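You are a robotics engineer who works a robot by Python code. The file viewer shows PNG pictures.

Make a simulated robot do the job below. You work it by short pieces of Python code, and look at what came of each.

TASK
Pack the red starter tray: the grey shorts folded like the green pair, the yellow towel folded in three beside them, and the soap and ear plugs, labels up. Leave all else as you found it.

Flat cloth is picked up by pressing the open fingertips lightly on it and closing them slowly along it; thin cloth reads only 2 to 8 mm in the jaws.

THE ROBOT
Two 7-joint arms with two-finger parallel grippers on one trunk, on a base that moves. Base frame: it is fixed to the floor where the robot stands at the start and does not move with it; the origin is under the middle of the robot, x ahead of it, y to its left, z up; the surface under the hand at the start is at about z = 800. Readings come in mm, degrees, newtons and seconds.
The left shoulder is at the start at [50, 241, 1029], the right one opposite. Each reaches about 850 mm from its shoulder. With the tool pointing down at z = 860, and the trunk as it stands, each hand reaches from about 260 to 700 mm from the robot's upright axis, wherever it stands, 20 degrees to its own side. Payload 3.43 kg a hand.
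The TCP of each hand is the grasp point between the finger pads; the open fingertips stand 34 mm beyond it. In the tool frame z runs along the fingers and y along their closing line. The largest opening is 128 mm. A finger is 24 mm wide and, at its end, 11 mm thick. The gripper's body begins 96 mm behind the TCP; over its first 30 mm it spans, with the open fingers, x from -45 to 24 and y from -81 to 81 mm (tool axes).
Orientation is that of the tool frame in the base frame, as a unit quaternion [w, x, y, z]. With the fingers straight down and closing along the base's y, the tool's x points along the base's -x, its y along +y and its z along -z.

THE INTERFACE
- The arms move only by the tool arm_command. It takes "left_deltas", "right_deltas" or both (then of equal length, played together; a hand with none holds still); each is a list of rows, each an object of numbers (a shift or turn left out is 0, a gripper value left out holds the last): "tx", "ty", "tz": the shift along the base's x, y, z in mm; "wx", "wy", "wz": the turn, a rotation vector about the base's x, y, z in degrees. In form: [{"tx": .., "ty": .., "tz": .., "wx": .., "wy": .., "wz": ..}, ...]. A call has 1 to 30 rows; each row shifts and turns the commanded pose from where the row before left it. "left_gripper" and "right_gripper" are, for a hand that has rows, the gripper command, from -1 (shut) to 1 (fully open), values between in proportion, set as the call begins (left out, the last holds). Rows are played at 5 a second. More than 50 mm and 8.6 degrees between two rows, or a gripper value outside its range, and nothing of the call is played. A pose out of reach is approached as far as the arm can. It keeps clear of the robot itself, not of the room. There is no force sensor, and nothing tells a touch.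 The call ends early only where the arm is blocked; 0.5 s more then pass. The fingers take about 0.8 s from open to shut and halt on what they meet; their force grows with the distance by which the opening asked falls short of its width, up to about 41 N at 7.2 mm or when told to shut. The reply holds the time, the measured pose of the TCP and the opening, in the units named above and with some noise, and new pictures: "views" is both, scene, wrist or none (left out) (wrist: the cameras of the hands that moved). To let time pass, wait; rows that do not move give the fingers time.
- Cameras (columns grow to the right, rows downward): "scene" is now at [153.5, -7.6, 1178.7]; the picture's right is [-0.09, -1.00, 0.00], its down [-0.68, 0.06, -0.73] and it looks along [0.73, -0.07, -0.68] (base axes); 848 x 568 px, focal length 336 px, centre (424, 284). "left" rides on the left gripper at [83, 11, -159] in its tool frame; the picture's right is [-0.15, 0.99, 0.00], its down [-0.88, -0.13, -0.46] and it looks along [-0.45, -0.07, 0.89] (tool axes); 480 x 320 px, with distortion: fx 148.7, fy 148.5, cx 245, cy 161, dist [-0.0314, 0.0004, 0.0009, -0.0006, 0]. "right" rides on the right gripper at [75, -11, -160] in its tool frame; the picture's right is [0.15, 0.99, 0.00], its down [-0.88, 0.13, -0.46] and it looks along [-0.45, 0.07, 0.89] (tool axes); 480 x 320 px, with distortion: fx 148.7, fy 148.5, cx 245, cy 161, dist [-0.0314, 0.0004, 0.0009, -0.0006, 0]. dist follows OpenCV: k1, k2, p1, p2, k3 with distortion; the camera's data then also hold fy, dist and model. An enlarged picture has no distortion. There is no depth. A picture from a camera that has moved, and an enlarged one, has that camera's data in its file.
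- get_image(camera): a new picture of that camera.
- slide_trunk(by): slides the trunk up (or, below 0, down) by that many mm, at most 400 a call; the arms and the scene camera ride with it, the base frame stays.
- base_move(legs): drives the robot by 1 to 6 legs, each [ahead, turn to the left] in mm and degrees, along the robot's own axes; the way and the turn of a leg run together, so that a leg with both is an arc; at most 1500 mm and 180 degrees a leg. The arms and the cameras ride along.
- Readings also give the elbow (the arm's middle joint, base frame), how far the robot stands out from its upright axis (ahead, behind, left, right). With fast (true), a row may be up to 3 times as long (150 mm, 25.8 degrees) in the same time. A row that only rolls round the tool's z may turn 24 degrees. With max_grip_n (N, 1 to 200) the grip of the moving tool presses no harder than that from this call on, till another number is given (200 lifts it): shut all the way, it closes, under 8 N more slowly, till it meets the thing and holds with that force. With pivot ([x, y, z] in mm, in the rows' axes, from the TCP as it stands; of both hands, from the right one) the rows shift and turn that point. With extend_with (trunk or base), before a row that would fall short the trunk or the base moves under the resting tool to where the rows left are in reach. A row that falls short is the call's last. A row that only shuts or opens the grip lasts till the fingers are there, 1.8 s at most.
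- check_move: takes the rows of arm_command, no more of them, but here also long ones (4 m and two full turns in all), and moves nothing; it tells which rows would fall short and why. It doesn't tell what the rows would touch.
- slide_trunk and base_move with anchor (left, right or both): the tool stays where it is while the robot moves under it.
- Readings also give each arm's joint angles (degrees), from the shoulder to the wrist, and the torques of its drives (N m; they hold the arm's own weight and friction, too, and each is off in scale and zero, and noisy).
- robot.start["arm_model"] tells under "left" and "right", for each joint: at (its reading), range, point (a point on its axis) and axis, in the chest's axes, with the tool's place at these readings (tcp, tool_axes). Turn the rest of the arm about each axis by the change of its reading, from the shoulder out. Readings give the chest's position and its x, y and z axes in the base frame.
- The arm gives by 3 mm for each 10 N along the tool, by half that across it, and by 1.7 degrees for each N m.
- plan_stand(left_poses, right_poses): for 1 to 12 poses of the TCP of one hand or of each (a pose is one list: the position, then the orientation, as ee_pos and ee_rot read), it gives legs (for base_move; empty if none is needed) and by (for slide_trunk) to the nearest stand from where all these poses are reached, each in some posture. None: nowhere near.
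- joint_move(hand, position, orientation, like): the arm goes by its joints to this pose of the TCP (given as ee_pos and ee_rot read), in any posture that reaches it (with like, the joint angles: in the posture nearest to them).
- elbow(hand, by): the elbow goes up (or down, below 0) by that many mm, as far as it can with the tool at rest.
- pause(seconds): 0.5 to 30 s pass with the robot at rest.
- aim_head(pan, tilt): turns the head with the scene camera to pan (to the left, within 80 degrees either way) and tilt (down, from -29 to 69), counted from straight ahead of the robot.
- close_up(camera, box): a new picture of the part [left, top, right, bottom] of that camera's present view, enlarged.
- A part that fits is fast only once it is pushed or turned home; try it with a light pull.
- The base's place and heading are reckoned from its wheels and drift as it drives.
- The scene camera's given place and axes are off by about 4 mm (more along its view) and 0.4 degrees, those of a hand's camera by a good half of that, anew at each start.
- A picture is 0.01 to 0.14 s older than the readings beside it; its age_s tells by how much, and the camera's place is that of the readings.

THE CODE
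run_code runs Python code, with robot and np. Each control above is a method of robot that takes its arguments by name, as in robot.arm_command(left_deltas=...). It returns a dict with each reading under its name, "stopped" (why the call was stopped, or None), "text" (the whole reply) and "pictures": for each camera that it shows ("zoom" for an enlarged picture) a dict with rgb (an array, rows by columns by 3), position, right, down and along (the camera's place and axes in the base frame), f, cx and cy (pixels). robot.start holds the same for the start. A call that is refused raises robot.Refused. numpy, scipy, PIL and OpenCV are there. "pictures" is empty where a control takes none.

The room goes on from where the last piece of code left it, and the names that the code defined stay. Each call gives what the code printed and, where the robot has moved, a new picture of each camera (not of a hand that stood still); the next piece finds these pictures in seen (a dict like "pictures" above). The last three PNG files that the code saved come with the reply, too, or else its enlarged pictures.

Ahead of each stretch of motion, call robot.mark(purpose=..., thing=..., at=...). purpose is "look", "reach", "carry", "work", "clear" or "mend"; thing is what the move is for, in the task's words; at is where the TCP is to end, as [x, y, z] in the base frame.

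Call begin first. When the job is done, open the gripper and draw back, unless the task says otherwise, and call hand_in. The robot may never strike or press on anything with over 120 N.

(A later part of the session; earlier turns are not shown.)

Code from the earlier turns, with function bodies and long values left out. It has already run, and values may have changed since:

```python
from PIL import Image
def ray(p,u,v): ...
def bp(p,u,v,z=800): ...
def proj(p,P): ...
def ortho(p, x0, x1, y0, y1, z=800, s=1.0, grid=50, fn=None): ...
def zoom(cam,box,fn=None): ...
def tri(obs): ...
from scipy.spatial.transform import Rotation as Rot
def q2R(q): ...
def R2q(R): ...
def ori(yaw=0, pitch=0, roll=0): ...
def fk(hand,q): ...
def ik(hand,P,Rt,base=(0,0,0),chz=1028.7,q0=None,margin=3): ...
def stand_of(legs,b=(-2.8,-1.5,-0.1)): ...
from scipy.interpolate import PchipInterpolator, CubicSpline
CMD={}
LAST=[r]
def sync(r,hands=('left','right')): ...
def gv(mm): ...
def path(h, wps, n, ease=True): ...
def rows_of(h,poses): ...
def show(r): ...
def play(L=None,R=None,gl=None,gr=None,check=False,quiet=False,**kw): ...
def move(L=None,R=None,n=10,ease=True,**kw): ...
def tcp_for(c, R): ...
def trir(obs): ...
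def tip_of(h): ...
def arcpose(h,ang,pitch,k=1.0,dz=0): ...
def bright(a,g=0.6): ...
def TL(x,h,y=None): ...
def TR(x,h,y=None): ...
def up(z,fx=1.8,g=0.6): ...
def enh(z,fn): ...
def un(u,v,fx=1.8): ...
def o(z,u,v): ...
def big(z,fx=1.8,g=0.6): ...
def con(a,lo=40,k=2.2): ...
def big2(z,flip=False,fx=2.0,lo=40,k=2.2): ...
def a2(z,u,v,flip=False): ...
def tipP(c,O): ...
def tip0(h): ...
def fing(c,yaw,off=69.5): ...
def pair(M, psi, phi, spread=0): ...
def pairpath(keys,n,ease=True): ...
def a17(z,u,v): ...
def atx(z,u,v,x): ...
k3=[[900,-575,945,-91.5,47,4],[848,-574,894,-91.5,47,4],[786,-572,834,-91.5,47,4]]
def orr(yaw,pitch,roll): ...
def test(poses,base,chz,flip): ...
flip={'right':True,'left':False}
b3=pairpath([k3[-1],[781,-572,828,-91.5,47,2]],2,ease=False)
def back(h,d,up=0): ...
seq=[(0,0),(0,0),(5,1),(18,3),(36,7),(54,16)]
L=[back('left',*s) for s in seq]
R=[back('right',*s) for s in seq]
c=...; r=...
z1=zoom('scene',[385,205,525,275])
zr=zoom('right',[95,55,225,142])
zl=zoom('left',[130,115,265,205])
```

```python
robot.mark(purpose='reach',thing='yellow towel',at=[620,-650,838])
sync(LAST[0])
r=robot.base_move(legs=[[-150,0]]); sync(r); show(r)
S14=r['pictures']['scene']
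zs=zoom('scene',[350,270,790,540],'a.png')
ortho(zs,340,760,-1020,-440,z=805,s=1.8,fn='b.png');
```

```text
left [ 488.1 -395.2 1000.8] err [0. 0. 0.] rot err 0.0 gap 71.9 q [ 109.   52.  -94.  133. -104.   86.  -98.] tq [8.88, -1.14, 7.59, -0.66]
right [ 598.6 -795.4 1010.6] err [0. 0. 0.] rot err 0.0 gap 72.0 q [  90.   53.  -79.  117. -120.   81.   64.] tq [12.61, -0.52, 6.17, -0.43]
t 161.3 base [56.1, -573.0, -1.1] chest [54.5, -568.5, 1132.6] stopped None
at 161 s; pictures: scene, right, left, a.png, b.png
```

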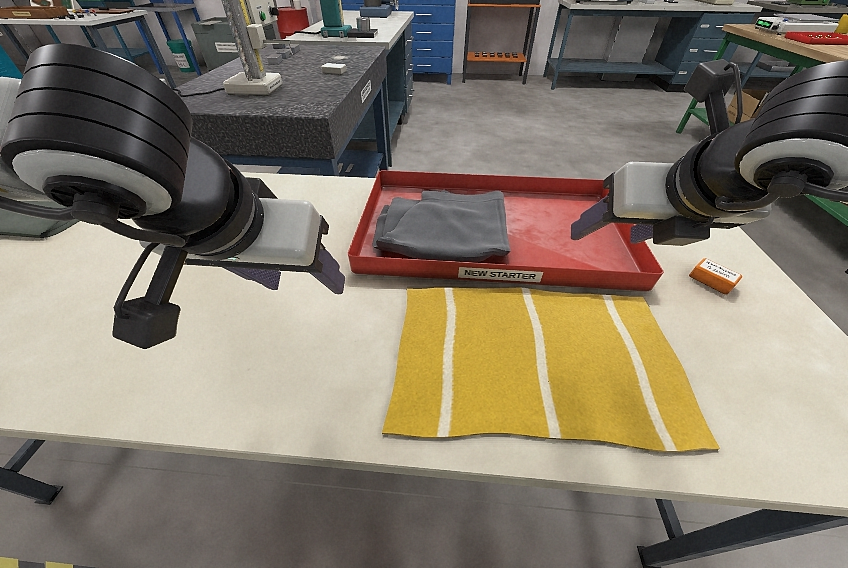

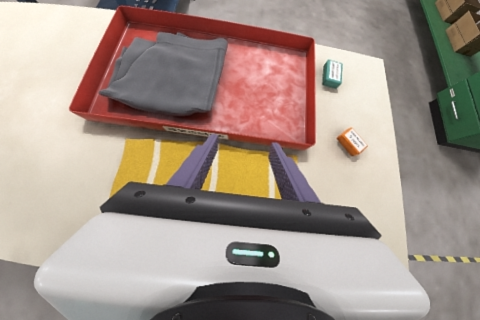

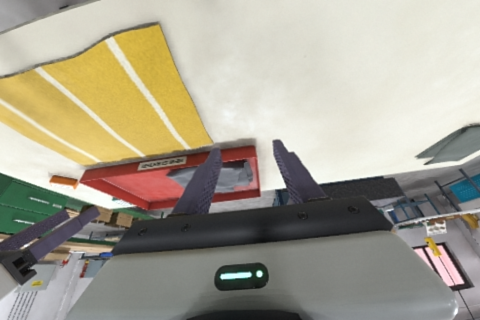

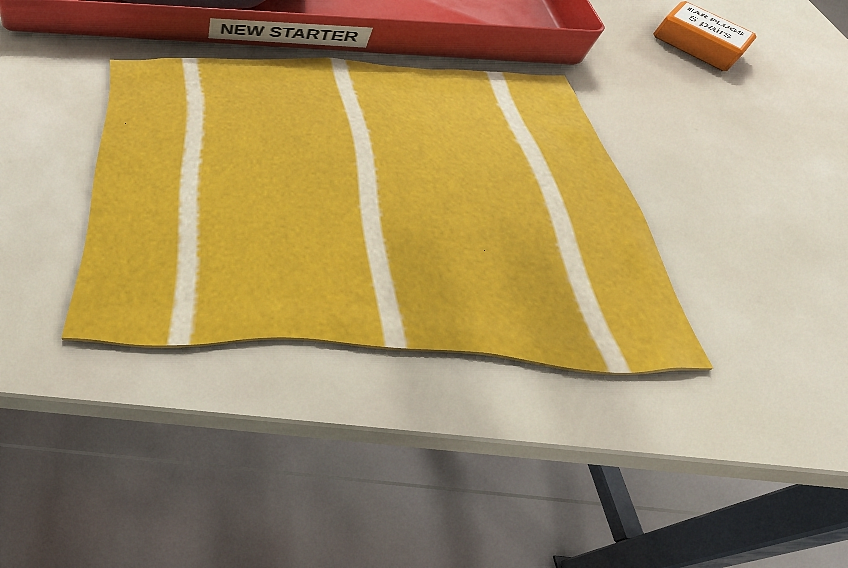

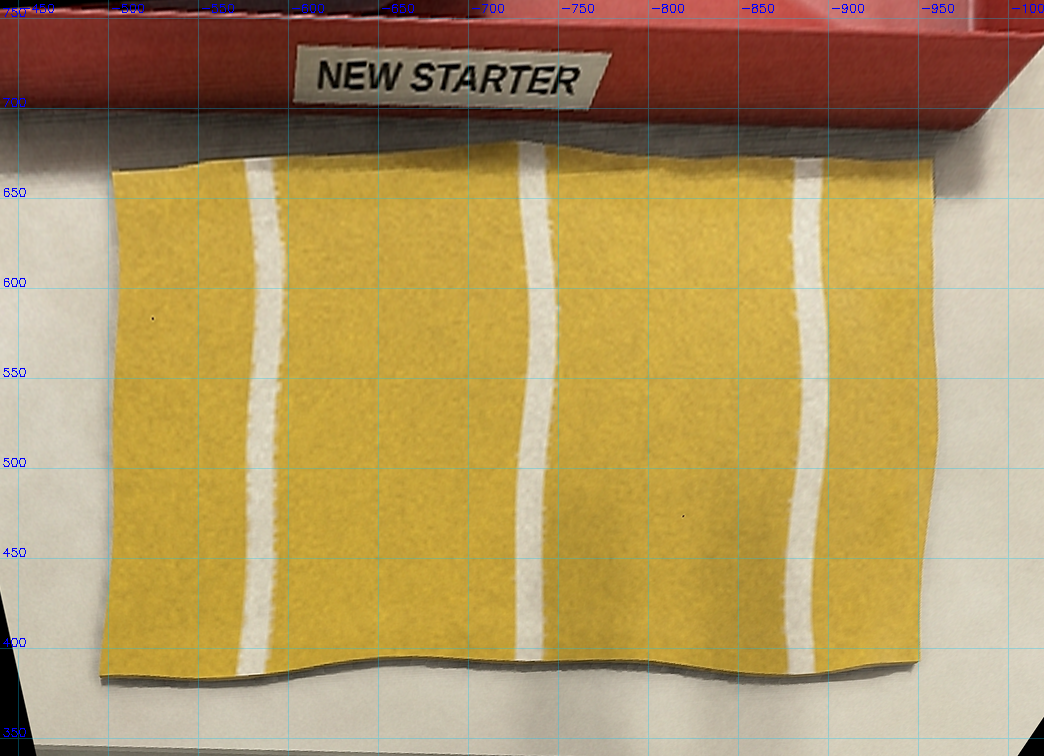

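```python
OL=ori(-1.5,30); OR=ori(178.5,40)
gL=tcp_for([418,-646,805],OL); gR=tcp_for([642,-652,805],OR); print(gL,gR)
a=(path('left',[([430,-560,940],OL),(gL+[0,0,38],OL)],12),path('right',[([620,-690,940],OR),(gR+[0,0,38],OR)],12))
c=play(a[0]+[(gL,OL)],a[1]+[(gR,OR)],check=True)
if 'every row' in c['text']:
    r=play(*a,views='both')
    o1=ortho(r['pictures']['left'],340,760,-900,-450,z=805,s=1.3); o2=ortho(r['pictures']['right'],340,760,-900,-450,z=805,s=1.3)
    Image.fromarray(np.hstack([o1,o2])).save('c.png')
```

```text
[ 411.4 -646.3  840.4] [ 629.3 -652.3  838.8]
every row is in reach
left_deltas max step 38.0 0.12807948411093734
right_deltas max step 37.999999999999886 0.11211280509808809
left [ 412.  -646.2  878.3] err [ 0.6  0.1 -0.1] rot err 0.2 gap 71.9 q [  96.   -5. -103.  113. -116.   91.  -60.] tq [10.19, 1.03, 8.32, 0.48]
right [ 629.2 -652.   876.4] err [-0.1  0.3 -0.4] rot err 0.3 gap 72.0 q [  78.   26.  -90.  101. -140.   78.   81.] tq [14.33, -0.11, 6.56, 0.97]
t 164.6 base [55.5, -566.8, -1.5] chest [54.3, -568.5, 1131.3] stopped None
at 165 s; pictures: scene, right, left, c.png
```

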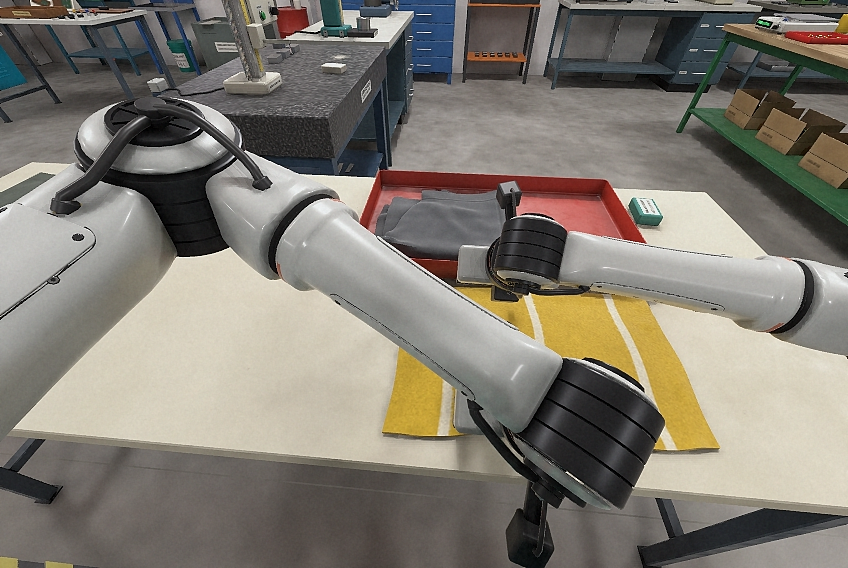

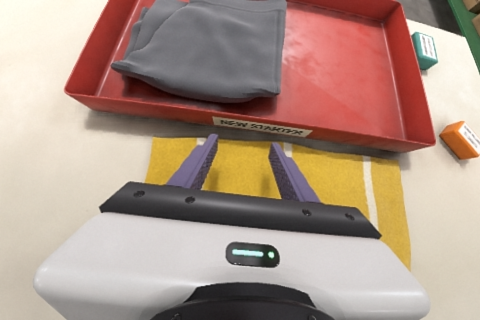

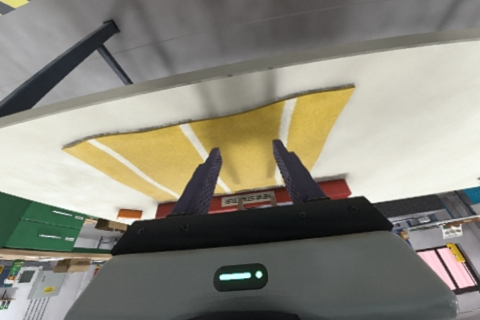

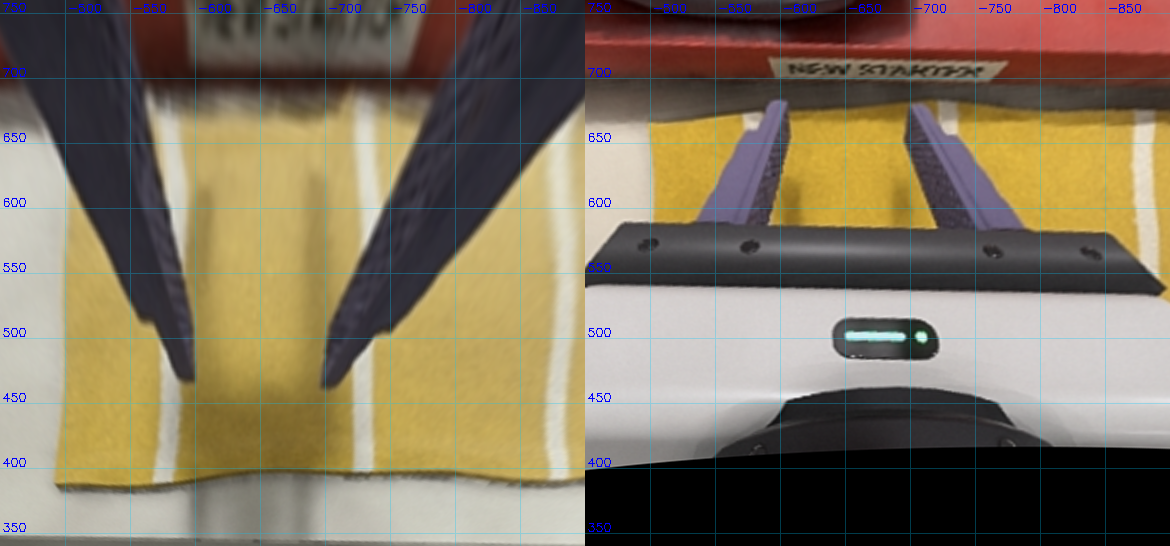

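```python
robot.mark(purpose='work',thing='yellow towel',at=[630,-648,836])
gL=tcp_for([421,-642,801],OL); gR=tcp_for([644,-648,801],OR)
r=move([(gL,OL)],[(gR,OR)],n=6)
eL=r['left_ee_pos'][2]-CMD['left'][0][2]; eR=r['right_ee_pos'][2]-CMD['right'][0][2]
dl=np.clip(eL-2.8,-2.5,2.5); dr=np.clip(eR-2.8,-2.5,2.5); print(dl,dr)
gL=gL+[0,0,dl]; gR=gR+[0,0,dr]
if min(dl,dr)<-1: r=play([(gL,OL)],[(gR,OR)])
for g2 in (56,40,24,0):
    r=play([(gL,OL)],[(gR,OR)],gl=g2,gr=g2,quiet=True)
    print(r['clock'],r['left_finger_gap'],r['right_finger_gap'],r['left_ee_pos'],r['right_ee_pos'])
zl=zoom('left',[125,40,365,200]); zr=zoom('right',[125,60,365,220])
Image.fromarray(np.vstack([big2(zl,k=1.1,lo=0,fx=1.7),big2(zr,k=1.1,lo=0,fx=1.7)])).save('b.png')
```

```text
left [ 415.1 -643.2  838.6] err [ 0.7 -0.9  2.2] rot err 0.3 gap 71.9 q [  92.   -5. -108.  112. -121.   88.  -58.] tq [7.7, 0.84, 5.32, 1.55]
right [ 631.  -647.9  837.1] err [-0.3  0.4  2.3] rot err 0.3 gap 72.2 q [  74.   24.  -92.   98. -145.   75.   82.] tq [11.75, -1.03, 4.2, 0.98]
t 166.2 base [55.5, -566.8, -1.5] chest [53.6, -568.4, 1131.5] stopped None
-0.6428076785243091 -0.45631917516543563
168.6 55.2 55.5 [415.3, -643.0, 838.5] [631.2, -647.8, 837.1]
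169.4 38.7 37.7 [415.4, -643.2, 838.6] [630.8, -647.4, 836.9]
170.4 23.0 23.3 [415.5, -642.7, 838.5] [630.8, -647.7, 836.9]
175.6 5.1 6.2 [415.6, -642.5, 838.6] [631.0, -647.8, 837.4]
at 176 s; pictures: scene, right, left, b.png
```

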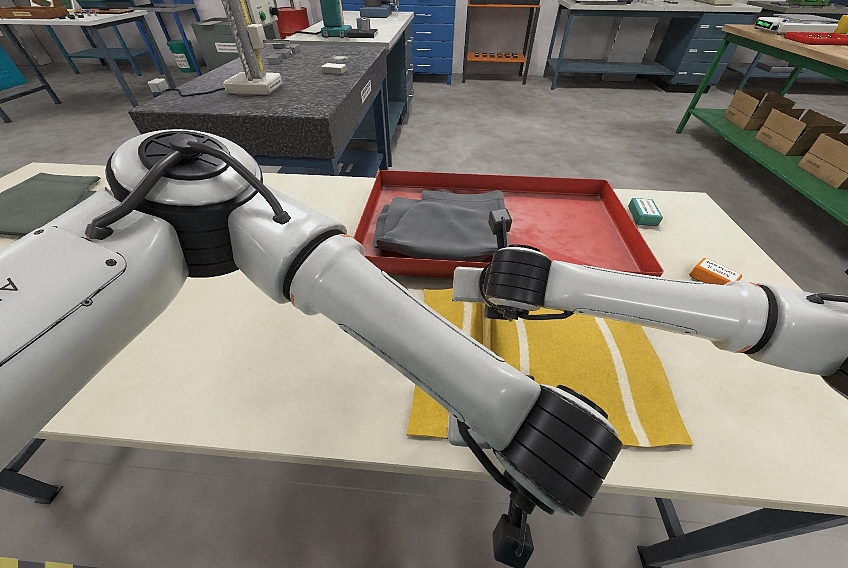

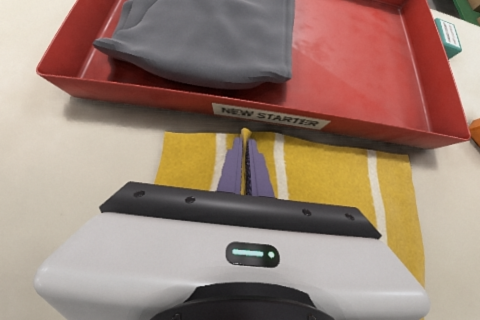

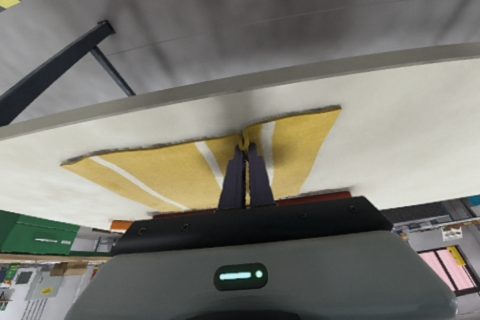

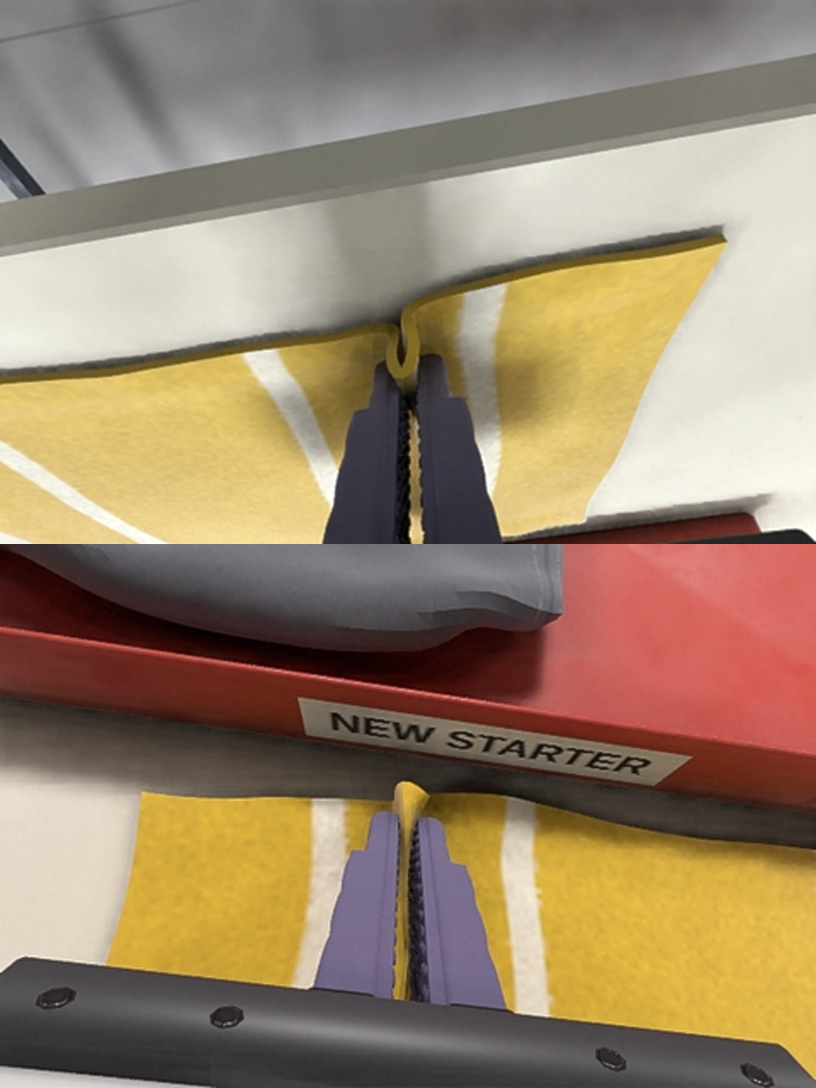

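```python
TT={h:tip_of(h) for h in CMD}; print(TT)
dxs=TT['right'][0]-TT['left'][0]
def tw(xn,y,z,roll,pn,pf,spread=2,skew=-6):
    Ol=ori(-1.5,pn,roll); Or=ori(178.5,pf,roll)
    def t(c,O,p):
        # c: the point of the fingertips that touched the cloth at the grasp
        M=O.as_matrix(); return (np.array(c,float)-34*M[:,2]-12*p*M[:,0],O)
    return t([xn,y,z],Ol,1),t([xn+dxs+spread,y+skew,z],Or,-1)
def twpath(keys,n,ease=True):
    K=np.array(keys,float); d=[max(np.linalg.norm(K[i+1,:3]-K[i,:3]),3*abs(K[i+1,3]-K[i,3]),1e-3) for i in range(len(K)-1)]
    s=np.r_[0,np.cumsum(d)]; s/=s[-1]; t=np.arange(1,n+1)/n
    if ease: t=0.5*t+0.5*(0.5-0.5*np.cos(np.pi*t))
    V=PchipInterpolator(s,K)(np.clip(t,0,1)); pp=[tw(*v) for v in V]
    return [p[0] for p in pp],[p[1] for p in pp]
kA=[[421,-642,801,0,30,40],[421,-660,900,0,30,40],[424,-700,1020,-3,30,40],[445,-722,1110,-8,32,42],[520,-728,1146,-12,34,44],[593,-730,1148,-14,35,45]]
print([p[0]-CMD[h][0] for p,h in zip(tw(*kA[0],0),('left','right'))])
a=twpath(kA,24); c=play(*a,check=True)
```

```text
{'left': array([ 421. , -642. ,  800.4]), 'right': array([ 644. , -648. ,  800.5])}
[array([0. , 0. , 0.6]), array([0. , 0. , 0.5])]
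left hand would fall short: row 19, 20, 21, 22, 23 (row 19: the arm would meet the other arm; short by 16.0 mm and 1.0 degrees; another posture of the arm reaches the last pose; with extend_with the robot looks for a place from which the rows are in reach)
right hand would fall short: row 23 (row 23: the arm would meet the other arm; short by 8.0 mm and 0.0 degrees; another posture of the arm reaches the last pose; with extend_with the robot looks for a place from which the rows are in reach)
left_deltas max step 27.840998822481357 1.6156781595783454
right_deltas max step 27.81051290980957 1.6156781595783516
at 176 s; pictures: scene
```

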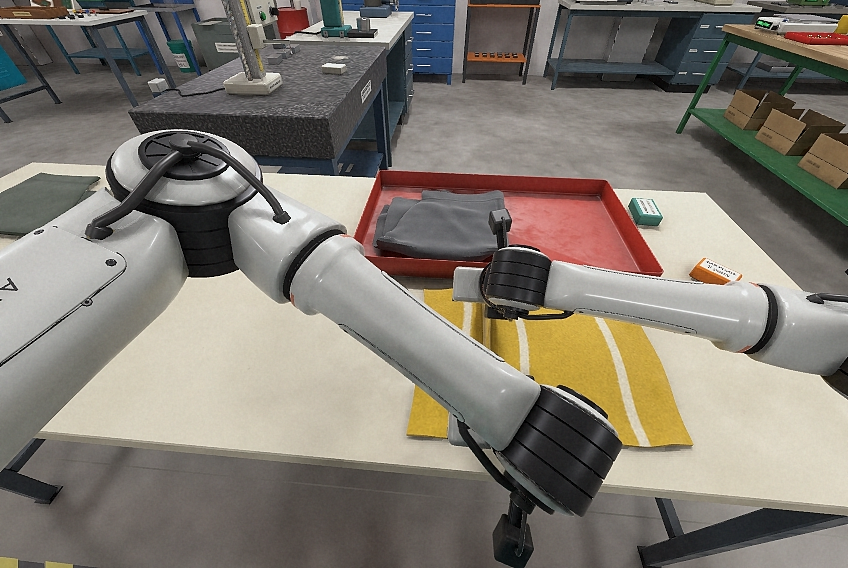

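```python
def tw(xn,y,z,rn,rf,pn,pf,spread=2,skew=-6):
    Ol=ori(-1.5,pn,rn); Or=ori(178.5,pf,rf)
    def t(c,O,p):
        M=O.as_matrix(); return (np.array(c,float)-34*M[:,2]-12*p*M[:,0],O)
    return t([xn,y,z],Ol,1),t([xn+dxs+spread,y+skew,z],Or,-1)
def chk(keys):
    pp=[tw(*k) for k in keys]
    c=robot.check_move(left_deltas=rows_of('left',[p[0] for p in pp]),right_deltas=rows_of('right',[p[1] for p in pp]))
    return c['text'][:330].replace('\n',' | ')
X=747-152
for (pn,pf) in ((35,45),(35,40),(40,40),(30,38)):
  for dr,ysh in ((0,0),(12,0),(0,40),(12,40)):
    y=lambda v:v+ysh
    keys=[[421,-660,900,0,0,30,40],[424,-680,1020,-3,0,30,40],[445,-690,1110,-8,-8+dr,pn,pf],[520,y(-725),1146,-15,-15+dr,pn,pf],[X,y(-730),1148,-15,-15+dr,pn,pf],
          [X,y(-730),1085,-15,-15+dr,pn,pf],[X,y(-800),1015,-25,-25+dr,pn,pf],[X,y(-865),945,-35,-35+dr,pn,pf],[X,y(-810),890,-35,-35+dr,pn,pf],[X,y(-760),832,-35,-35+dr,pn,pf]]
    print(pn,pf,dr,ysh,chk(keys))
```

```text
35 45 0 0 left hand would fall short: row 4, 5 (row 4: the arm would meet the other arm; short by 15.0 mm and 1.0 degrees; the last pose is in reach with the trunk moved by -200.0 mm; with extend_with the robot looks for a place from which the rows are in reach) | right hand would fall short: row 6 (row 6: the arm would meet the other arm; 
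35 45 12 0 left hand would fall short: row 5 (row 5: the arm would meet the other arm; short by 21.0 mm and 0.0 degrees; the last pose is in reach with the trunk moved by -200.0 mm; with extend_with the robot looks for a place from which the rows are in reach) | right hand would fall short: row 6 (row 6: the arm would meet the other arm; sho
35 45 0 40 left hand would fall short: row 4, 5 (row 4: the arm would meet the other arm; short by 8.0 mm and 1.0 degrees; the last pose is in reach with the trunk moved by -150.0 mm; with extend_with the robot looks for a place from which the rows are in reach) | right hand would fall short: row 5, 6 (row 5: the arm would meet the other arm
35 45 12 40 left hand would fall short: row 5 (row 5: the arm would meet the other arm; short by 26.0 mm and 0.0 degrees; the last pose is in reach with the trunk moved by -150.0 mm; with extend_with the robot looks for a place from which the rows are in reach)
35 40 0 0 left hand would fall short: row 5 (row 5: the arm would meet the other arm; short by 75.0 mm and 0.0 degrees; the last pose is in reach with the trunk moved by -200.0 mm; with extend_with the robot looks for a place from which the rows are in reach) | right hand would fall short: row 5 (row 5: the arm would meet the other arm; sho
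35 40 12 0 left hand would fall short: row 5 (row 5: the arm would meet the other arm; short by 35.0 mm and 0.0 degrees; the last pose is in reach with the trunk moved by -200.0 mm; with extend_with the robot looks for a place from which the rows are in reach) | right hand would fall short: row 5, 6 (row 5: the arm would meet the other arm; 
35 40 0 40 left hand would fall short: row 4, 5 (row 4: the arm would meet the other arm; short by 4.0 mm and 0.0 degrees; the last pose is in reach with the trunk moved by -150.0 mm; with extend_with the robot looks for a place from which the rows are in reach) | right hand would fall short: row 5 (row 5: the arm would meet the other arm; s
35 40 12 40 left hand would fall short: row 5 (row 5: the arm would meet the other arm; short by 20.0 mm and 0.0 degrees; the last pose is in reach with the trunk moved by -150.0 mm; with extend_with the robot looks for a place from which the rows are in reach) | right hand would fall short: row 5 (row 5: the arm would meet the other arm; sho
40 40 0 0 left hand would fall short: row 5 (row 5: the arm would meet the other arm; short by 65.0 mm and 0.0 degrees; the last pose is in reach with the trunk moved by -200.0 mm; with extend_with the robot looks for a place from which the rows are in reach) | right hand would fall short: row 5 (row 5: the arm would meet the other arm; sho
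40 40 12 0 left hand would fall short: row 5 (row 5: the arm would meet the other arm; short by 20.0 mm and 0.0 degrees; the last pose is in reach with the trunk moved by -200.0 mm; with extend_with the robot looks for a place from which the rows are in reach) | right hand would fall short: row 5 (row 5: the arm would meet the other arm; sho
40 40 0 40 left hand would fall short: row 5 (row 5: the arm would meet the other arm; short by 48.0 mm and 0.0 degrees; the last pose is in reach with the trunk moved by 50.0 mm; with extend_with the robot looks for a place from which the rows are in reach) | right hand would fall short: row 5 (row 5: the arm would meet the other arm; short
40 40 12 40 left hand would fall short: row 5, 6 (row 5: the arm would meet the other arm; short by 26.0 mm and 0.0 degrees; the last pose is in reach with the trunk moved by 50.0 mm; with extend_with the robot looks for a place from which the rows are in reach) | right hand would fall short: row 5, 6 (row 5: the arm would meet the other arm;
30 38 0 0 left hand would fall short: row 4, 5 (row 4: the arm would meet the other arm; short by 12.0 mm and 1.0 degrees; the last pose is in reach with the trunk moved by -150.0 mm; with extend_with the robot looks for a place from which the rows are in reach) | right hand would fall short: row 5 (row 5: the arm would meet the other arm; 
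30 38 12 0 left hand would fall short: row 5 (row 5: the arm would meet the other arm; short by 46.0 mm and 0.0 degrees; the last pose is in reach with the trunk moved by -150.0 mm; with extend_with the robot looks for a place from which the rows are in reach) | right hand would fall short: row 5 (row 5: the arm would meet the other arm; sho
30 38 0 40 left hand would fall short: row 4, 5 (row 4: the arm would meet the other arm; short by 14.0 mm and 1.0 degrees; the last pose is in reach with the trunk moved by -150.0 mm; with extend_with the robot looks for a place from which the rows are in reach) | right hand would fall short: row 4, 5, 6, 10 (row 4: the arm would meet the o
30 38 12 40 left hand would fall short: row 5 (row 5: the arm would meet the other arm; short by 29.0 mm and 0.0 degrees; the last pose is in reach with the trunk moved by -150.0 mm; with extend_with the robot looks for a place from which the rows are in reach) | right hand would fall short: row 5 (row 5: the arm would meet the other arm; sho
at 176 s; pictures: scene
```

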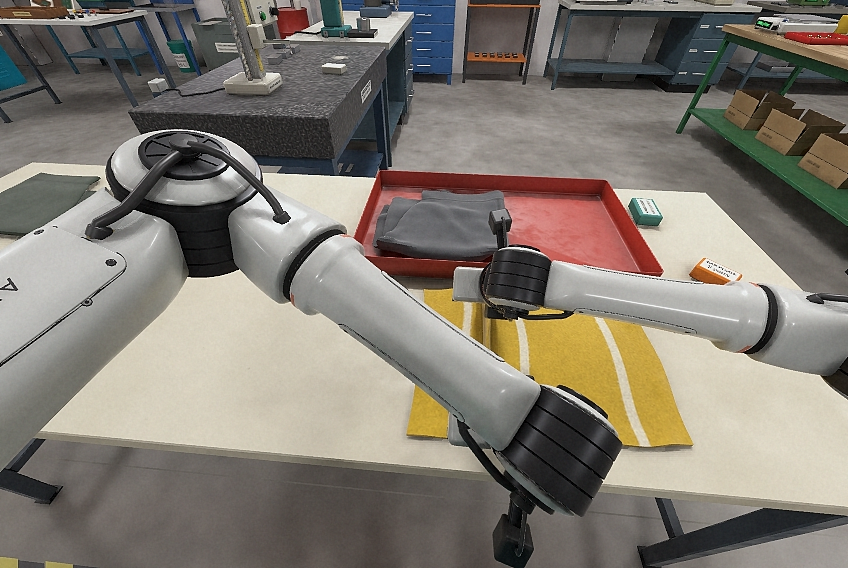

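```python
for dz in (95,):
 for (pn,pf) in ((35,45),(38,48)):
  for dr,ysh in ((0,0),(10,0),(0,30),(10,30)):
    y=lambda v:v+ysh
    keys=[[421,-660,900,0,0,30,40],[424,-680,1000,-3,0,30,40],[430,-690,1148-dz,-5,-5+dr,32,42],[520,y(-715),1148-dz,-10,-10+dr,pn,pf],[X,y(-730),1148-dz,-12,-12+dr,pn,pf],
          [X,y(-730),1085-dz,-12,-12+dr,pn,pf],[X,y(-800),1015-dz,-22,-22+dr,pn,pf],[X,y(-865),945-dz,-32,-32+dr,pn,pf],[X,y(-810),890-dz,-32,-32+dr,pn,pf],[X,y(-760),832-dz,-32,-32+dr,pn,pf]]
    print(dz,pn,pf,dr,ysh,chk(keys))
```

```text
95 35 45 0 0 left hand would fall short: row 5, 6 (row 5: the arm would meet the other arm; short by 44.0 mm and 1.0 degrees; another posture of the arm reaches the last pose; with extend_with the robot looks for a place from which the rows are in reach)
95 35 45 10 0 left hand would fall short: row 8 (row 8: the arm would meet the robot's body; short by 44.0 mm and 5.0 degrees; another posture of the arm reaches the last pose; with extend_with the robot looks for a place from which the rows are in reach)
95 35 45 0 30 left hand would fall short: row 5, 6 (row 5: the arm would meet the other arm; short by 36.0 mm and 1.0 degrees; another posture of the arm reaches the last pose; with extend_with the robot looks for a place from which the rows are in reach)
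95 35 45 10 30 every row is in reach
95 38 48 0 0 left hand would fall short: row 5, 6 (row 5: the arm would meet the other arm; short by 44.0 mm and 1.0 degrees; another posture of the arm reaches the last pose; with extend_with the robot looks for a place from which the rows are in reach)
95 38 48 10 0 left hand would fall short: row 8 (row 8: the arm would meet the robot's body; short by 13.0 mm and 1.0 degrees; another posture of the arm reaches the last pose; with extend_with the robot looks for a place from which the rows are in reach)
95 38 48 0 30 left hand would fall short: row 5, 6 (row 5: the arm would meet the other arm; short by 35.0 mm and 1.0 degrees; another posture of the arm reaches the last pose; with extend_with the robot looks for a place from which the rows are in reach)
95 38 48 10 30 every row is in reach
at 176 s; pictures: scene
```

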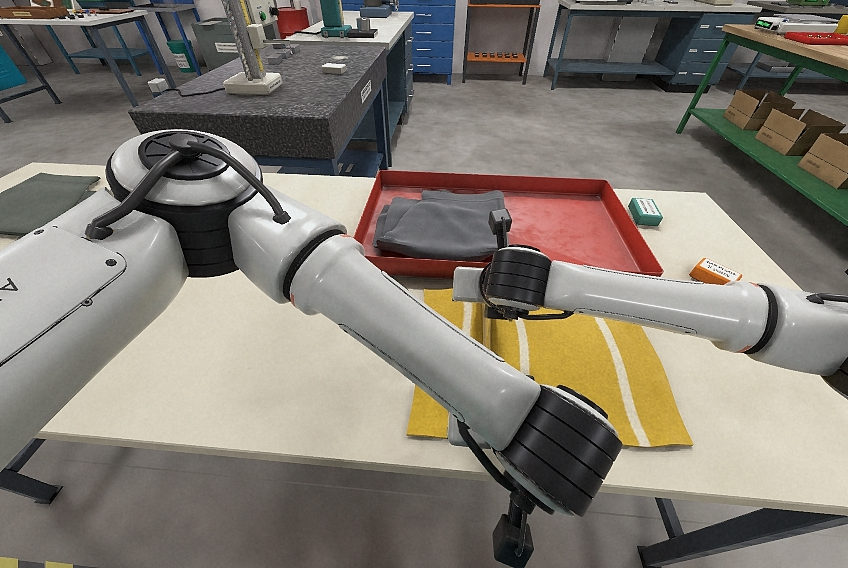

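```python
def basepose(r):
    ax=np.array(r['chest axes']); return np.array([r['chest position'][0],r['chest position'][1],np.degrees(np.arctan2(ax[0][1],ax[0][0]))])
B=basepose(r); print(B)
def tonow(P,O,Bf,dz):
    Rr=Rot.from_euler('z',B[2]-Bf[2],degrees=True)
    return (Rr.apply(np.array(P)-[Bf[0],Bf[1],dz])+[B[0],B[1],0],Rr*O)
def chk2(pre,post,Bf,dz):
    pp=[tw(*k) for k in pre]+[[tonow(*p,Bf,dz) for p in tw(*k)] for k in post]
    c=robot.check_move(left_deltas=rows_of('left',[p[0] for p in pp]),right_deltas=rows_of('right',[p[1] for p in pp]))
    return c['text'][:260].replace('\n',' | ')
pre=[[421,-660,900,0,0,30,40],[424,-680,1000,-3,0,30,40],[430,-690,1053,-5,3,32,42]]
for legs in ([[150,-3]],[[148,-5]],[[75,-14],[75,10]],[[77,-24],[77,22]]):
  Bf=stand_of(legs,B)
  for pn,pf in ((35,45),(37,48)):
    post=[[747,-733,1148,-12,-2,pn,pf],[747,-733,1085,-12,-2,pn,pf],[745,-800,1015,-22,-12,pn,pf],[744,-868,945,-32,-22,pn,pf],[745,-810,890,-34,-26,pn,pf],[747,-760,828,-35,-30,pn,pf]]
    print(legs,Bf,pn,pf,chk2(pre,post,Bf,95))
```

```text
[  53.4 -568.3   -1.3]
[[150, -3]] [ 203.2 -575.6   -4.3] 35 45 left hand would fall short: row 4 (row 4: the arm would meet the other arm; short by 13.0 mm and 1.0 degrees; another posture of the arm reaches the last pose; with extend_with the robot looks for a place from which the rows are in reach) | right hand would fall
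[[150, -3]] [ 203.2 -575.6   -4.3] 37 48 left hand would fall short: row 4, 5 (row 4: the arm would meet the other arm; short by 15.0 mm and 1.0 degrees; another posture of the arm reaches the last pose; with extend_with the robot looks for a place from which the rows are in reach)
[[148, -5]] [ 201.  -578.1   -6.3] 35 45 right hand would fall short: row 9 (row 9: the arm is stretched; short by 33.0 mm and 2.0 degrees; the last pose is in reach with the trunk moved by -50.0 mm; with extend_with the robot looks for a place from which the rows are in reach)
[[148, -5]] [ 201.  -578.1   -6.3] 37 48 right hand would fall short: row 9 (row 9: the arm is stretched; short by 18.0 mm and 1.0 degrees; the last pose is in reach with the trunk moved by -50.0 mm; with extend_with the robot looks for a place from which the rows are in reach)
[[75, -14], [75, 10]] [ 201.1 -592.5   -5.3] 35 45 left hand would fall short: row 4 (row 4: the arm would meet the other arm; short by 11.0 mm and 1.0 degrees; another posture of the arm reaches the last pose; with extend_with the robot looks for a place from which the rows are in reach) | right hand would fall
[[75, -14], [75, 10]] [ 201.1 -592.5   -5.3] 37 48 left hand would fall short: row 4 (row 4: the arm would meet the other arm; short by 7.0 mm and 0.0 degrees; another posture of the arm reaches the last pose; with extend_with the robot looks for a place from which the rows are in reach) | right hand would fall 
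[[77, -24], [77, 22]] [ 201.9 -604.8   -3.3] 35 45 left hand would fall short: row 4 (row 4: the arm would meet the other arm; short by 5.0 mm and 0.0 degrees; another posture of the arm reaches the last pose; with extend_with the robot looks for a place from which the rows are in reach) | right hand would fall 
[[77, -24], [77, 22]] [ 201.9 -604.8   -3.3] 37 48 left hand would fall short: row 4 (row 4: the arm would meet the other arm; short by 7.0 mm and 0.0 degrees; another posture of the arm reaches the last pose; with extend_with the robot looks for a place from which the rows are in reach) | right hand would fall
at 176 s; pictures: scene
```

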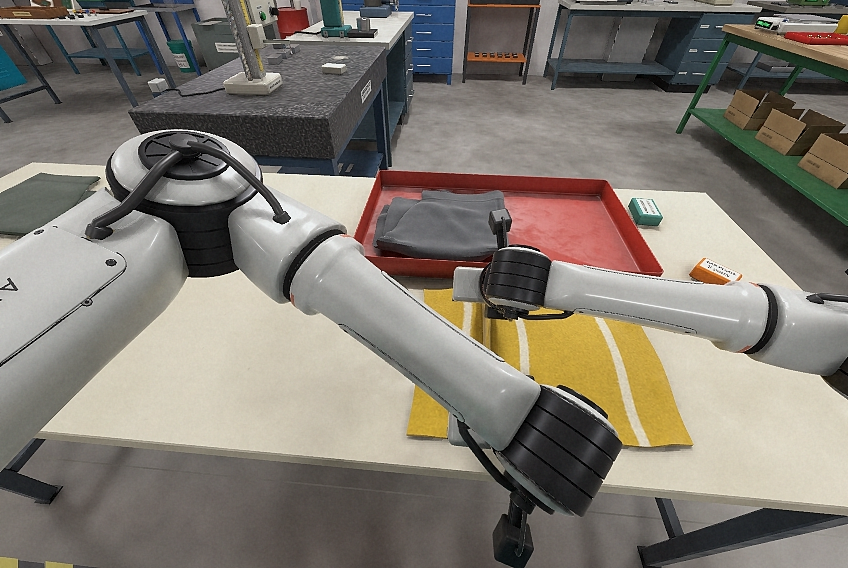

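```python
pre=[[421,-660,900,0,0,30,40],[424,-680,1000,-6,2,30,40],[430,-690,1053,-12,5,32,42],[510,-692,1053,-16,4,34,45]]
for legs in ([[153,-2]],[[152,-3.5]],[[78,-24],[78,23]]):
  Bf=stand_of(legs,B)
  for pn,pf in ((35,47),):
   for rn,rf in ((-18,2),(-24,0)):
    post=[[747,-733,1145,rn,rf,pn,pf],[747,-733,1085,rn,rf,pn,pf],[745,-800,1015,-27,-10,pn,pf],[744,-868,945,-35,-20,pn,pf],[745,-810,890,-35,-24,pn,pf],[747,-760,828,-35,-26,pn,pf]]
    print(legs,Bf,rn,rf,chk2(pre,post,Bf,95))
```

```text
[[153, -2]] [ 206.3 -574.5   -3.3] -18 2 every row is in reach
[[153, -2]] [ 206.3 -574.5   -3.3] -24 0 every row is in reach
[[152, -3.5]] [ 205.2 -576.4   -4.8] -18 2 every row is in reach
[[152, -3.5]] [ 205.2 -576.4   -4.8] -24 0 every row is in reach
[[78, -24], [78, 23]] [ 204.  -604.6   -2.3] -18 2 every row is in reach
[[78, -24], [78, 23]] [ 204.  -604.6   -2.3] -24 0 every row is in reach
at 176 s; pictures: scene
```

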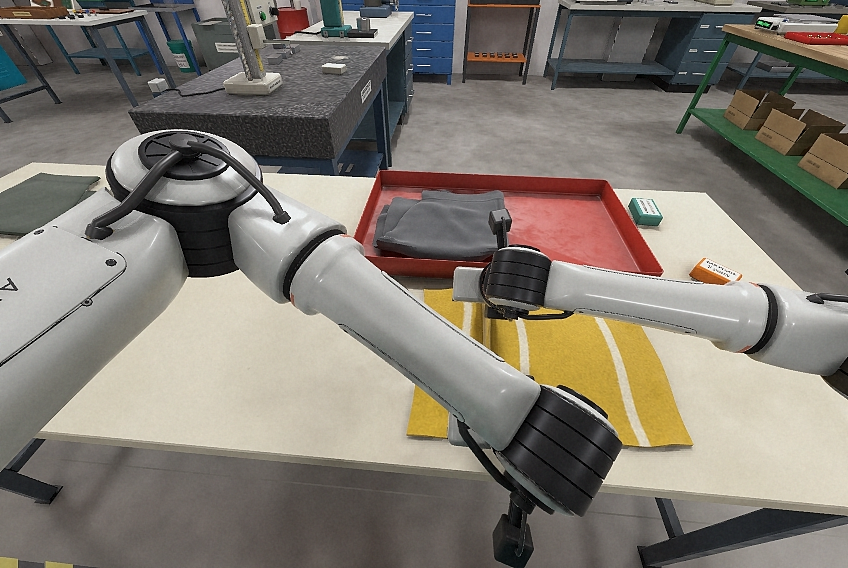

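```python
robot.mark(purpose='carry',thing='yellow towel',at=[950,-740,1120])
kA=[[421,-642,801,0,0,30,40],[421,-660,900,-2,0,30,40],[422,-680,990,-8,2,30,40],[426,-690,1055,-13,4,32,42]]
a=twpath(kA,14); c=play(*a,check=True)
if 'every row' in c['text']:
    r=play(*a)
    r=robot.slide_trunk(by=95); sync(r); show(r)
    r=robot.base_move(legs=[[153,-3]]); sync(r); show(r); LAST[0]=r
    print(basepose(r))
```

```text
every row is in reach
left_deltas max step 23.464270788995833 1.7480707667237068
right_deltas max step 23.73304670623956 0.7776566902975953
left [ 419.2 -682.3 1088.7] err [ 1.   0.1 -0.7] rot err 0.4 gap 4.9 q [ 111.   -1.  -77.  108. -100.   97.  -68.] tq [9.26, 1.04, 8.32, -1.11]
right [ 636.6 -698.3 1088.2] err [-0.6  0.3  0. ] rot err 0.4 gap 4.8 q [  97.   33.  -74.  102. -118.   88.   68.] tq [14.23, -0.44, 6.07, -0.84]
t 179.0 base [55.6, -566.8, -1.5] chest [54.3, -568.5, 1132.3] stopped None
left [ 419.5 -682.4 1183.1] err [0. 0. 0.] rot err 0.0 gap 4.9 q [ 111.   -1.  -76.  108. -100.   97.  -68.] tq [10.17, 2.07, 8.9, -1.6]
right [ 636.2 -698.2 1182.2] err [0. 0. 0.] rot err 0.0 gap 4.8 q [  97.   33.  -75.  102. -118.   88.   68.] tq [14.67, -0.5, 6.32, -0.99]
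t 180.8 base [55.6, -566.8, -1.5] chest [54.5, -568.5, 1227.7] stopped None
left [ 567.4 -708.5 1183.6] err [0. 0. 0.] rot err 0.0 gap 4.9 q [ 111.   -1.  -76.  108. -100.   97.  -68.] tq [9.45, 1.48, 8.69, -1.19]
right [ 783.1 -735.8 1182.4] err [0. 0. 0.] rot err 0.0 gap 4.8 q [  97.   33.  -74.  102. -118.   88.   68.] tq [14.3, 0.05, 5.98, -1.13]
t 182.6 base [209.4, -576.0, -4.3] chest [208.8, -575.8, 1227.7] stopped None
[ 208.8 -575.8   -4.3]
at 183 s; pictures: scene, right, left
```

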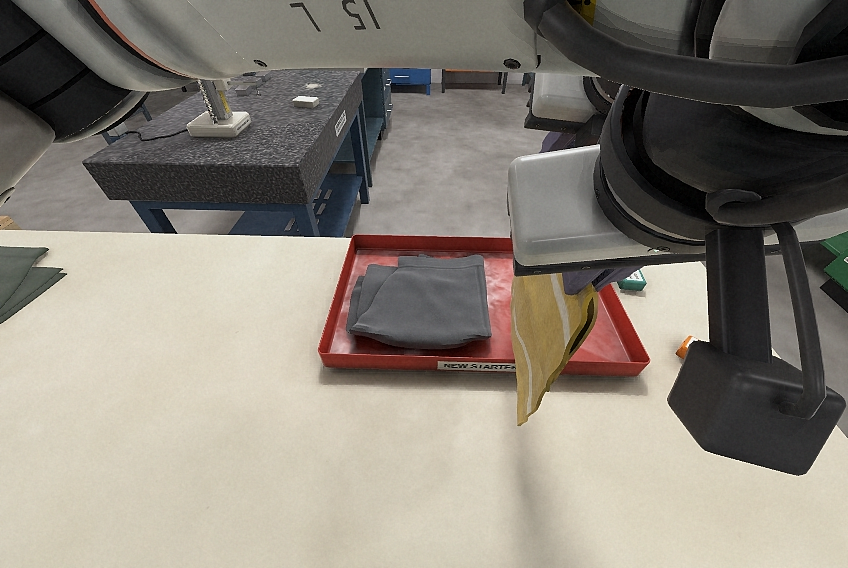

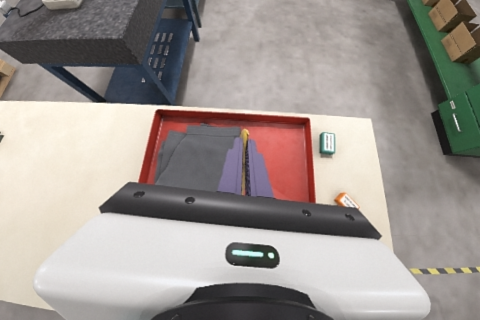

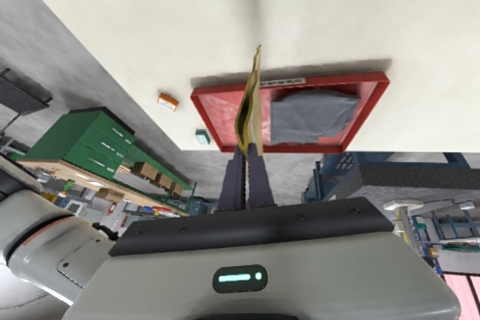

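```python
P15=r['pictures']; S15=P15['scene']
zs=zoom('scene',[310,215,670,455],'a.png'); zl=zoom('left',[180,30,400,177]); zr=zoom('right',[135,95,345,215])
Image.fromarray(np.vstack([big2(zl,True,k=1.1,lo=0,fx=1.9),big2(zr,k=1.1,lo=0,fx=1.9)])).save('b.png')
print('tips',tip_of('left'),tip_of('right'))
print('bottom corner',trir([(S15,519,426),(P15['left'],260,44)]))
print('tray top',[bp(S15,u,v,850) for u,v in [(319,351),(650,360),(354,236)]])
print('shorts edge',[bp(S15,u,v,822) for u,v in [(491,336),(484,258)]])
```

```text
tips [ 574.8 -716.3 1149.2] [ 796.9 -734.  1149.1]
Traceback (most recent call last):
  File "code70", line 5, in <module>
    print('bottom corner',trir([(S15,519,426),(P15['left'],260,44)]))
                                               ~~~^^^^^^^^
KeyError: 'left'
at 185 s; pictures: a.png, b.png
```

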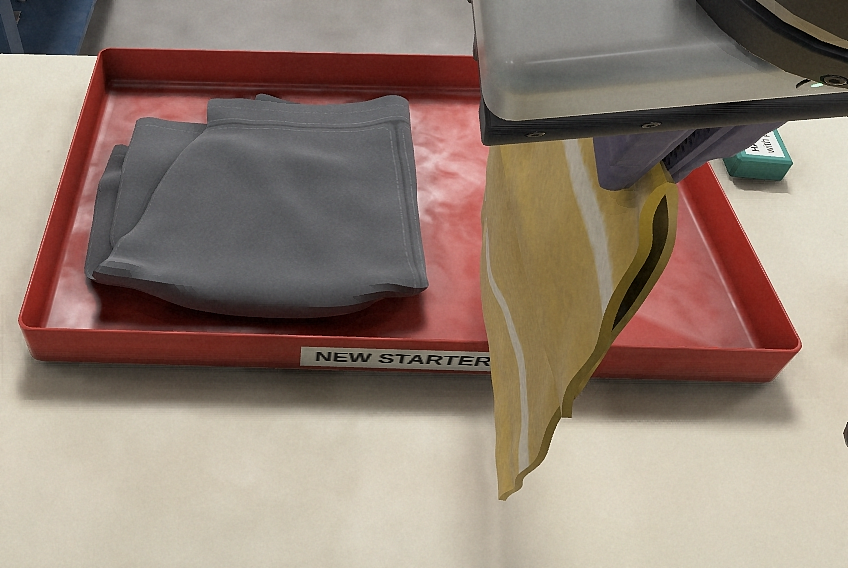

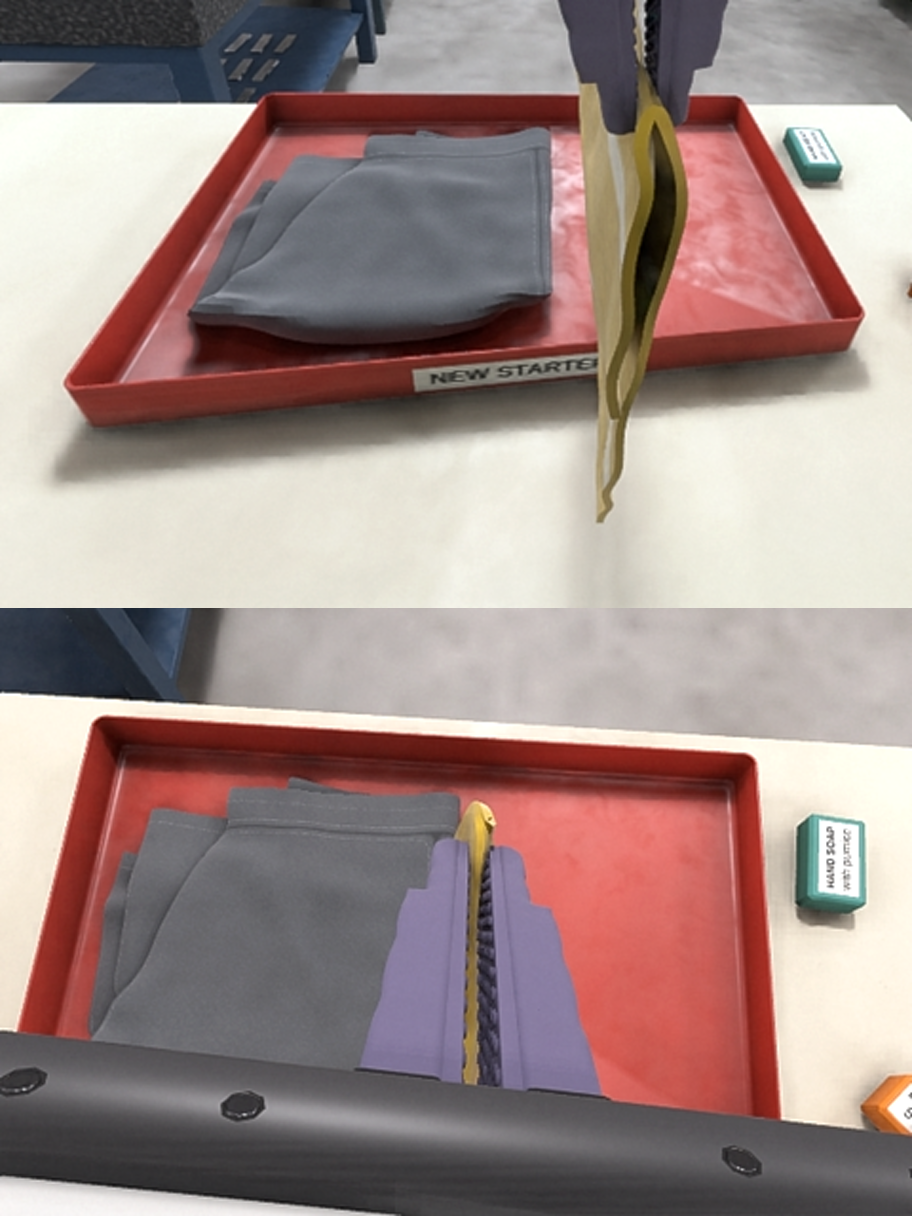

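```python
def f19(z,u,v,flip=False):
    u,v=(u+.5)/1.9-.5,(v+.5)/1.9-.5
    return (z,479-u,319-v) if flip else (z,u,v)
print('bottom corner',trir([(zs,503,499),f19(zl,601,521,True)]))
print('short corner',trir([(zs,567,417),f19(zl,615,417,True)]))
print('at x',atx(zs,503,499,560),atx(zs,503,499,545),atx(zs,567,417,555))
print('tray top scene',[bp(zs,u,v,850) for u,v in [(19,323),(803,346),(101,49)]])
print('tray top right cam',[bp(*f19(zr,u,v-608),850) for u,v in [(92,717),(756,755),(780,1115)]])
print('tray top left cam',[bp(*f19(zl,u,v,True),850) for u,v in [(64,385),(865,316)]])
print('shorts edge',[bp(zs,u,v,822) for u,v in [(428,287),(410,102)]],bp(*f19(zr,460,800-608),822),bp(*f19(zl,551,293,True),822))
print('soap top',[bp(*f19(zr,u,v-608),828) for u,v in [(812,815),(866,822),(866,905),(809,902)]])
```

```text
bottom corner (array([ 554.1, -716.5,  903.5]), [[-0.9, -3.4], [-0.4, -2.3]])
short corner (array([ 521.6, -703. , 1066.6]), [[-0.3, -3.4], [-0.1, -2.4]])
at x [ 560.  -722.3  883.9] [ 545.  -711.6  920.9] [ 555.  -729.6  999.2]
tray top scene [array([ 706.3, -381.4,  850. ]), array([ 692.3, -983.8,  850. ]), array([1059.8, -388.7,  850. ])]
tray top right cam [array([1058.6, -383.1,  850. ]), array([1048.6, -981.6,  850. ]), array([ 735.7, -976.5,  850. ])]
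tray top left cam [array([ 704.6, -379.6,  850. ]), array([ 693.4, -974.8,  850. ])]
shorts edge [array([ 764.7, -711.9,  822. ]), array([1007.1, -724.5,  822. ])] [1006.3 -716.3  822. ] [ 766.8 -704.4  822. ]
soap top [array([ 1002.9, -1039.4,   828. ]), array([  998.1, -1088.6,   828. ]), array([  917.9, -1078.9,   828. ]), array([  918.5, -1028.4,   828. ])]
at 185 s; pictures: none, as the robot has not moved
```

```python
Tn=tip_of('left')
kB=[[Tn[0],Tn[1],Tn[2],-13,4,32,42],[670,-722,1146,-18,2,34,45],[746,-727,1125,-20,1,35,47],[748,-729,1102,-20,1,35,47]]
kC=[kB[-1],[748,-742,1077,-21,0,35,47],[746,-806,1020,-27,-10,35,47],[745,-872,960,-34,-19,35,47]]
kD=[kC[-1],[745,-861,936,-35,-21,35,47],[746,-846,917,-35,-22,35,47],[747,-806,870,-35,-25,35,47],[748,-768,828,-35,-27,35,47]]
a=twpath(kB,10); b=twpath(kC,10); d=twpath(kD,9)
c=play(a[0]+b[0]+d[0],a[1]+b[1]+d[1],check=True)
if 'every row' in c['text']:
    r=play(*a,views='both'); Image.fromarray(r['pictures']['left']['rgb'][::-1,::-1]).save('c.png')
    robot.mark(purpose='work',thing='yellow towel',at=[955,-868,990])
    r=play(*b,views='both')
    zs=zoom('scene',[430,215,700,400],'a.png'); zl=zoom('left',[130,20,370,180]); 
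    Image.fromarray(big2(zl,True,k=1.1,lo=0,fx=1.9)).save('b.png')
```

```text
every row is in reach
left_deltas max step 29.654479865414167 3.1832974081482313
right_deltas max step 29.45806240617022 3.5202737291583586
left [ 739.2 -717.9 1134.3] err [ 0.9 -0.5 -0.4] rot err 0.4 gap 4.9 q [ 101.    5.  -86.   89. -115.   78.  -83.] tq [12.61, 0.63, 9.6, 0.25]
right [ 956.  -736.  1134.2] err [-0.3 -0.1  0.2] rot err 0.3 gap 4.8 q [  92.   15.  -78.   58. -125.   64.   44.] tq [18.34, 0.44, 5.12, 0.19]
t 187.0 base [209.9, -576.1, -4.3] chest [208.8, -575.8, 1227.8] stopped None
left [ 736.  -853.1  988.6] err [ 0.7 -0.3 -0.4] rot err 0.2 gap 4.9 q [  82.  -13.  -96.   69. -137.   56.  -68.] tq [12.62, -1.93, 8.68, 2.0]
right [ 952.5 -868.2  990.7] err [-0.8 -0.3  0.4] rot err 0.4 gap 4.7 q [  80.   25.  -89.   61. -140.   55.   42.] tq [17.94, -0.46, 4.86, 0.16]
t 189.6 base [209.9, -576.0, -4.3] chest [209.0, -575.7, 1227.8] stopped None
at 190 s; pictures: scene, right, left, c.png, a.png, b.png
```

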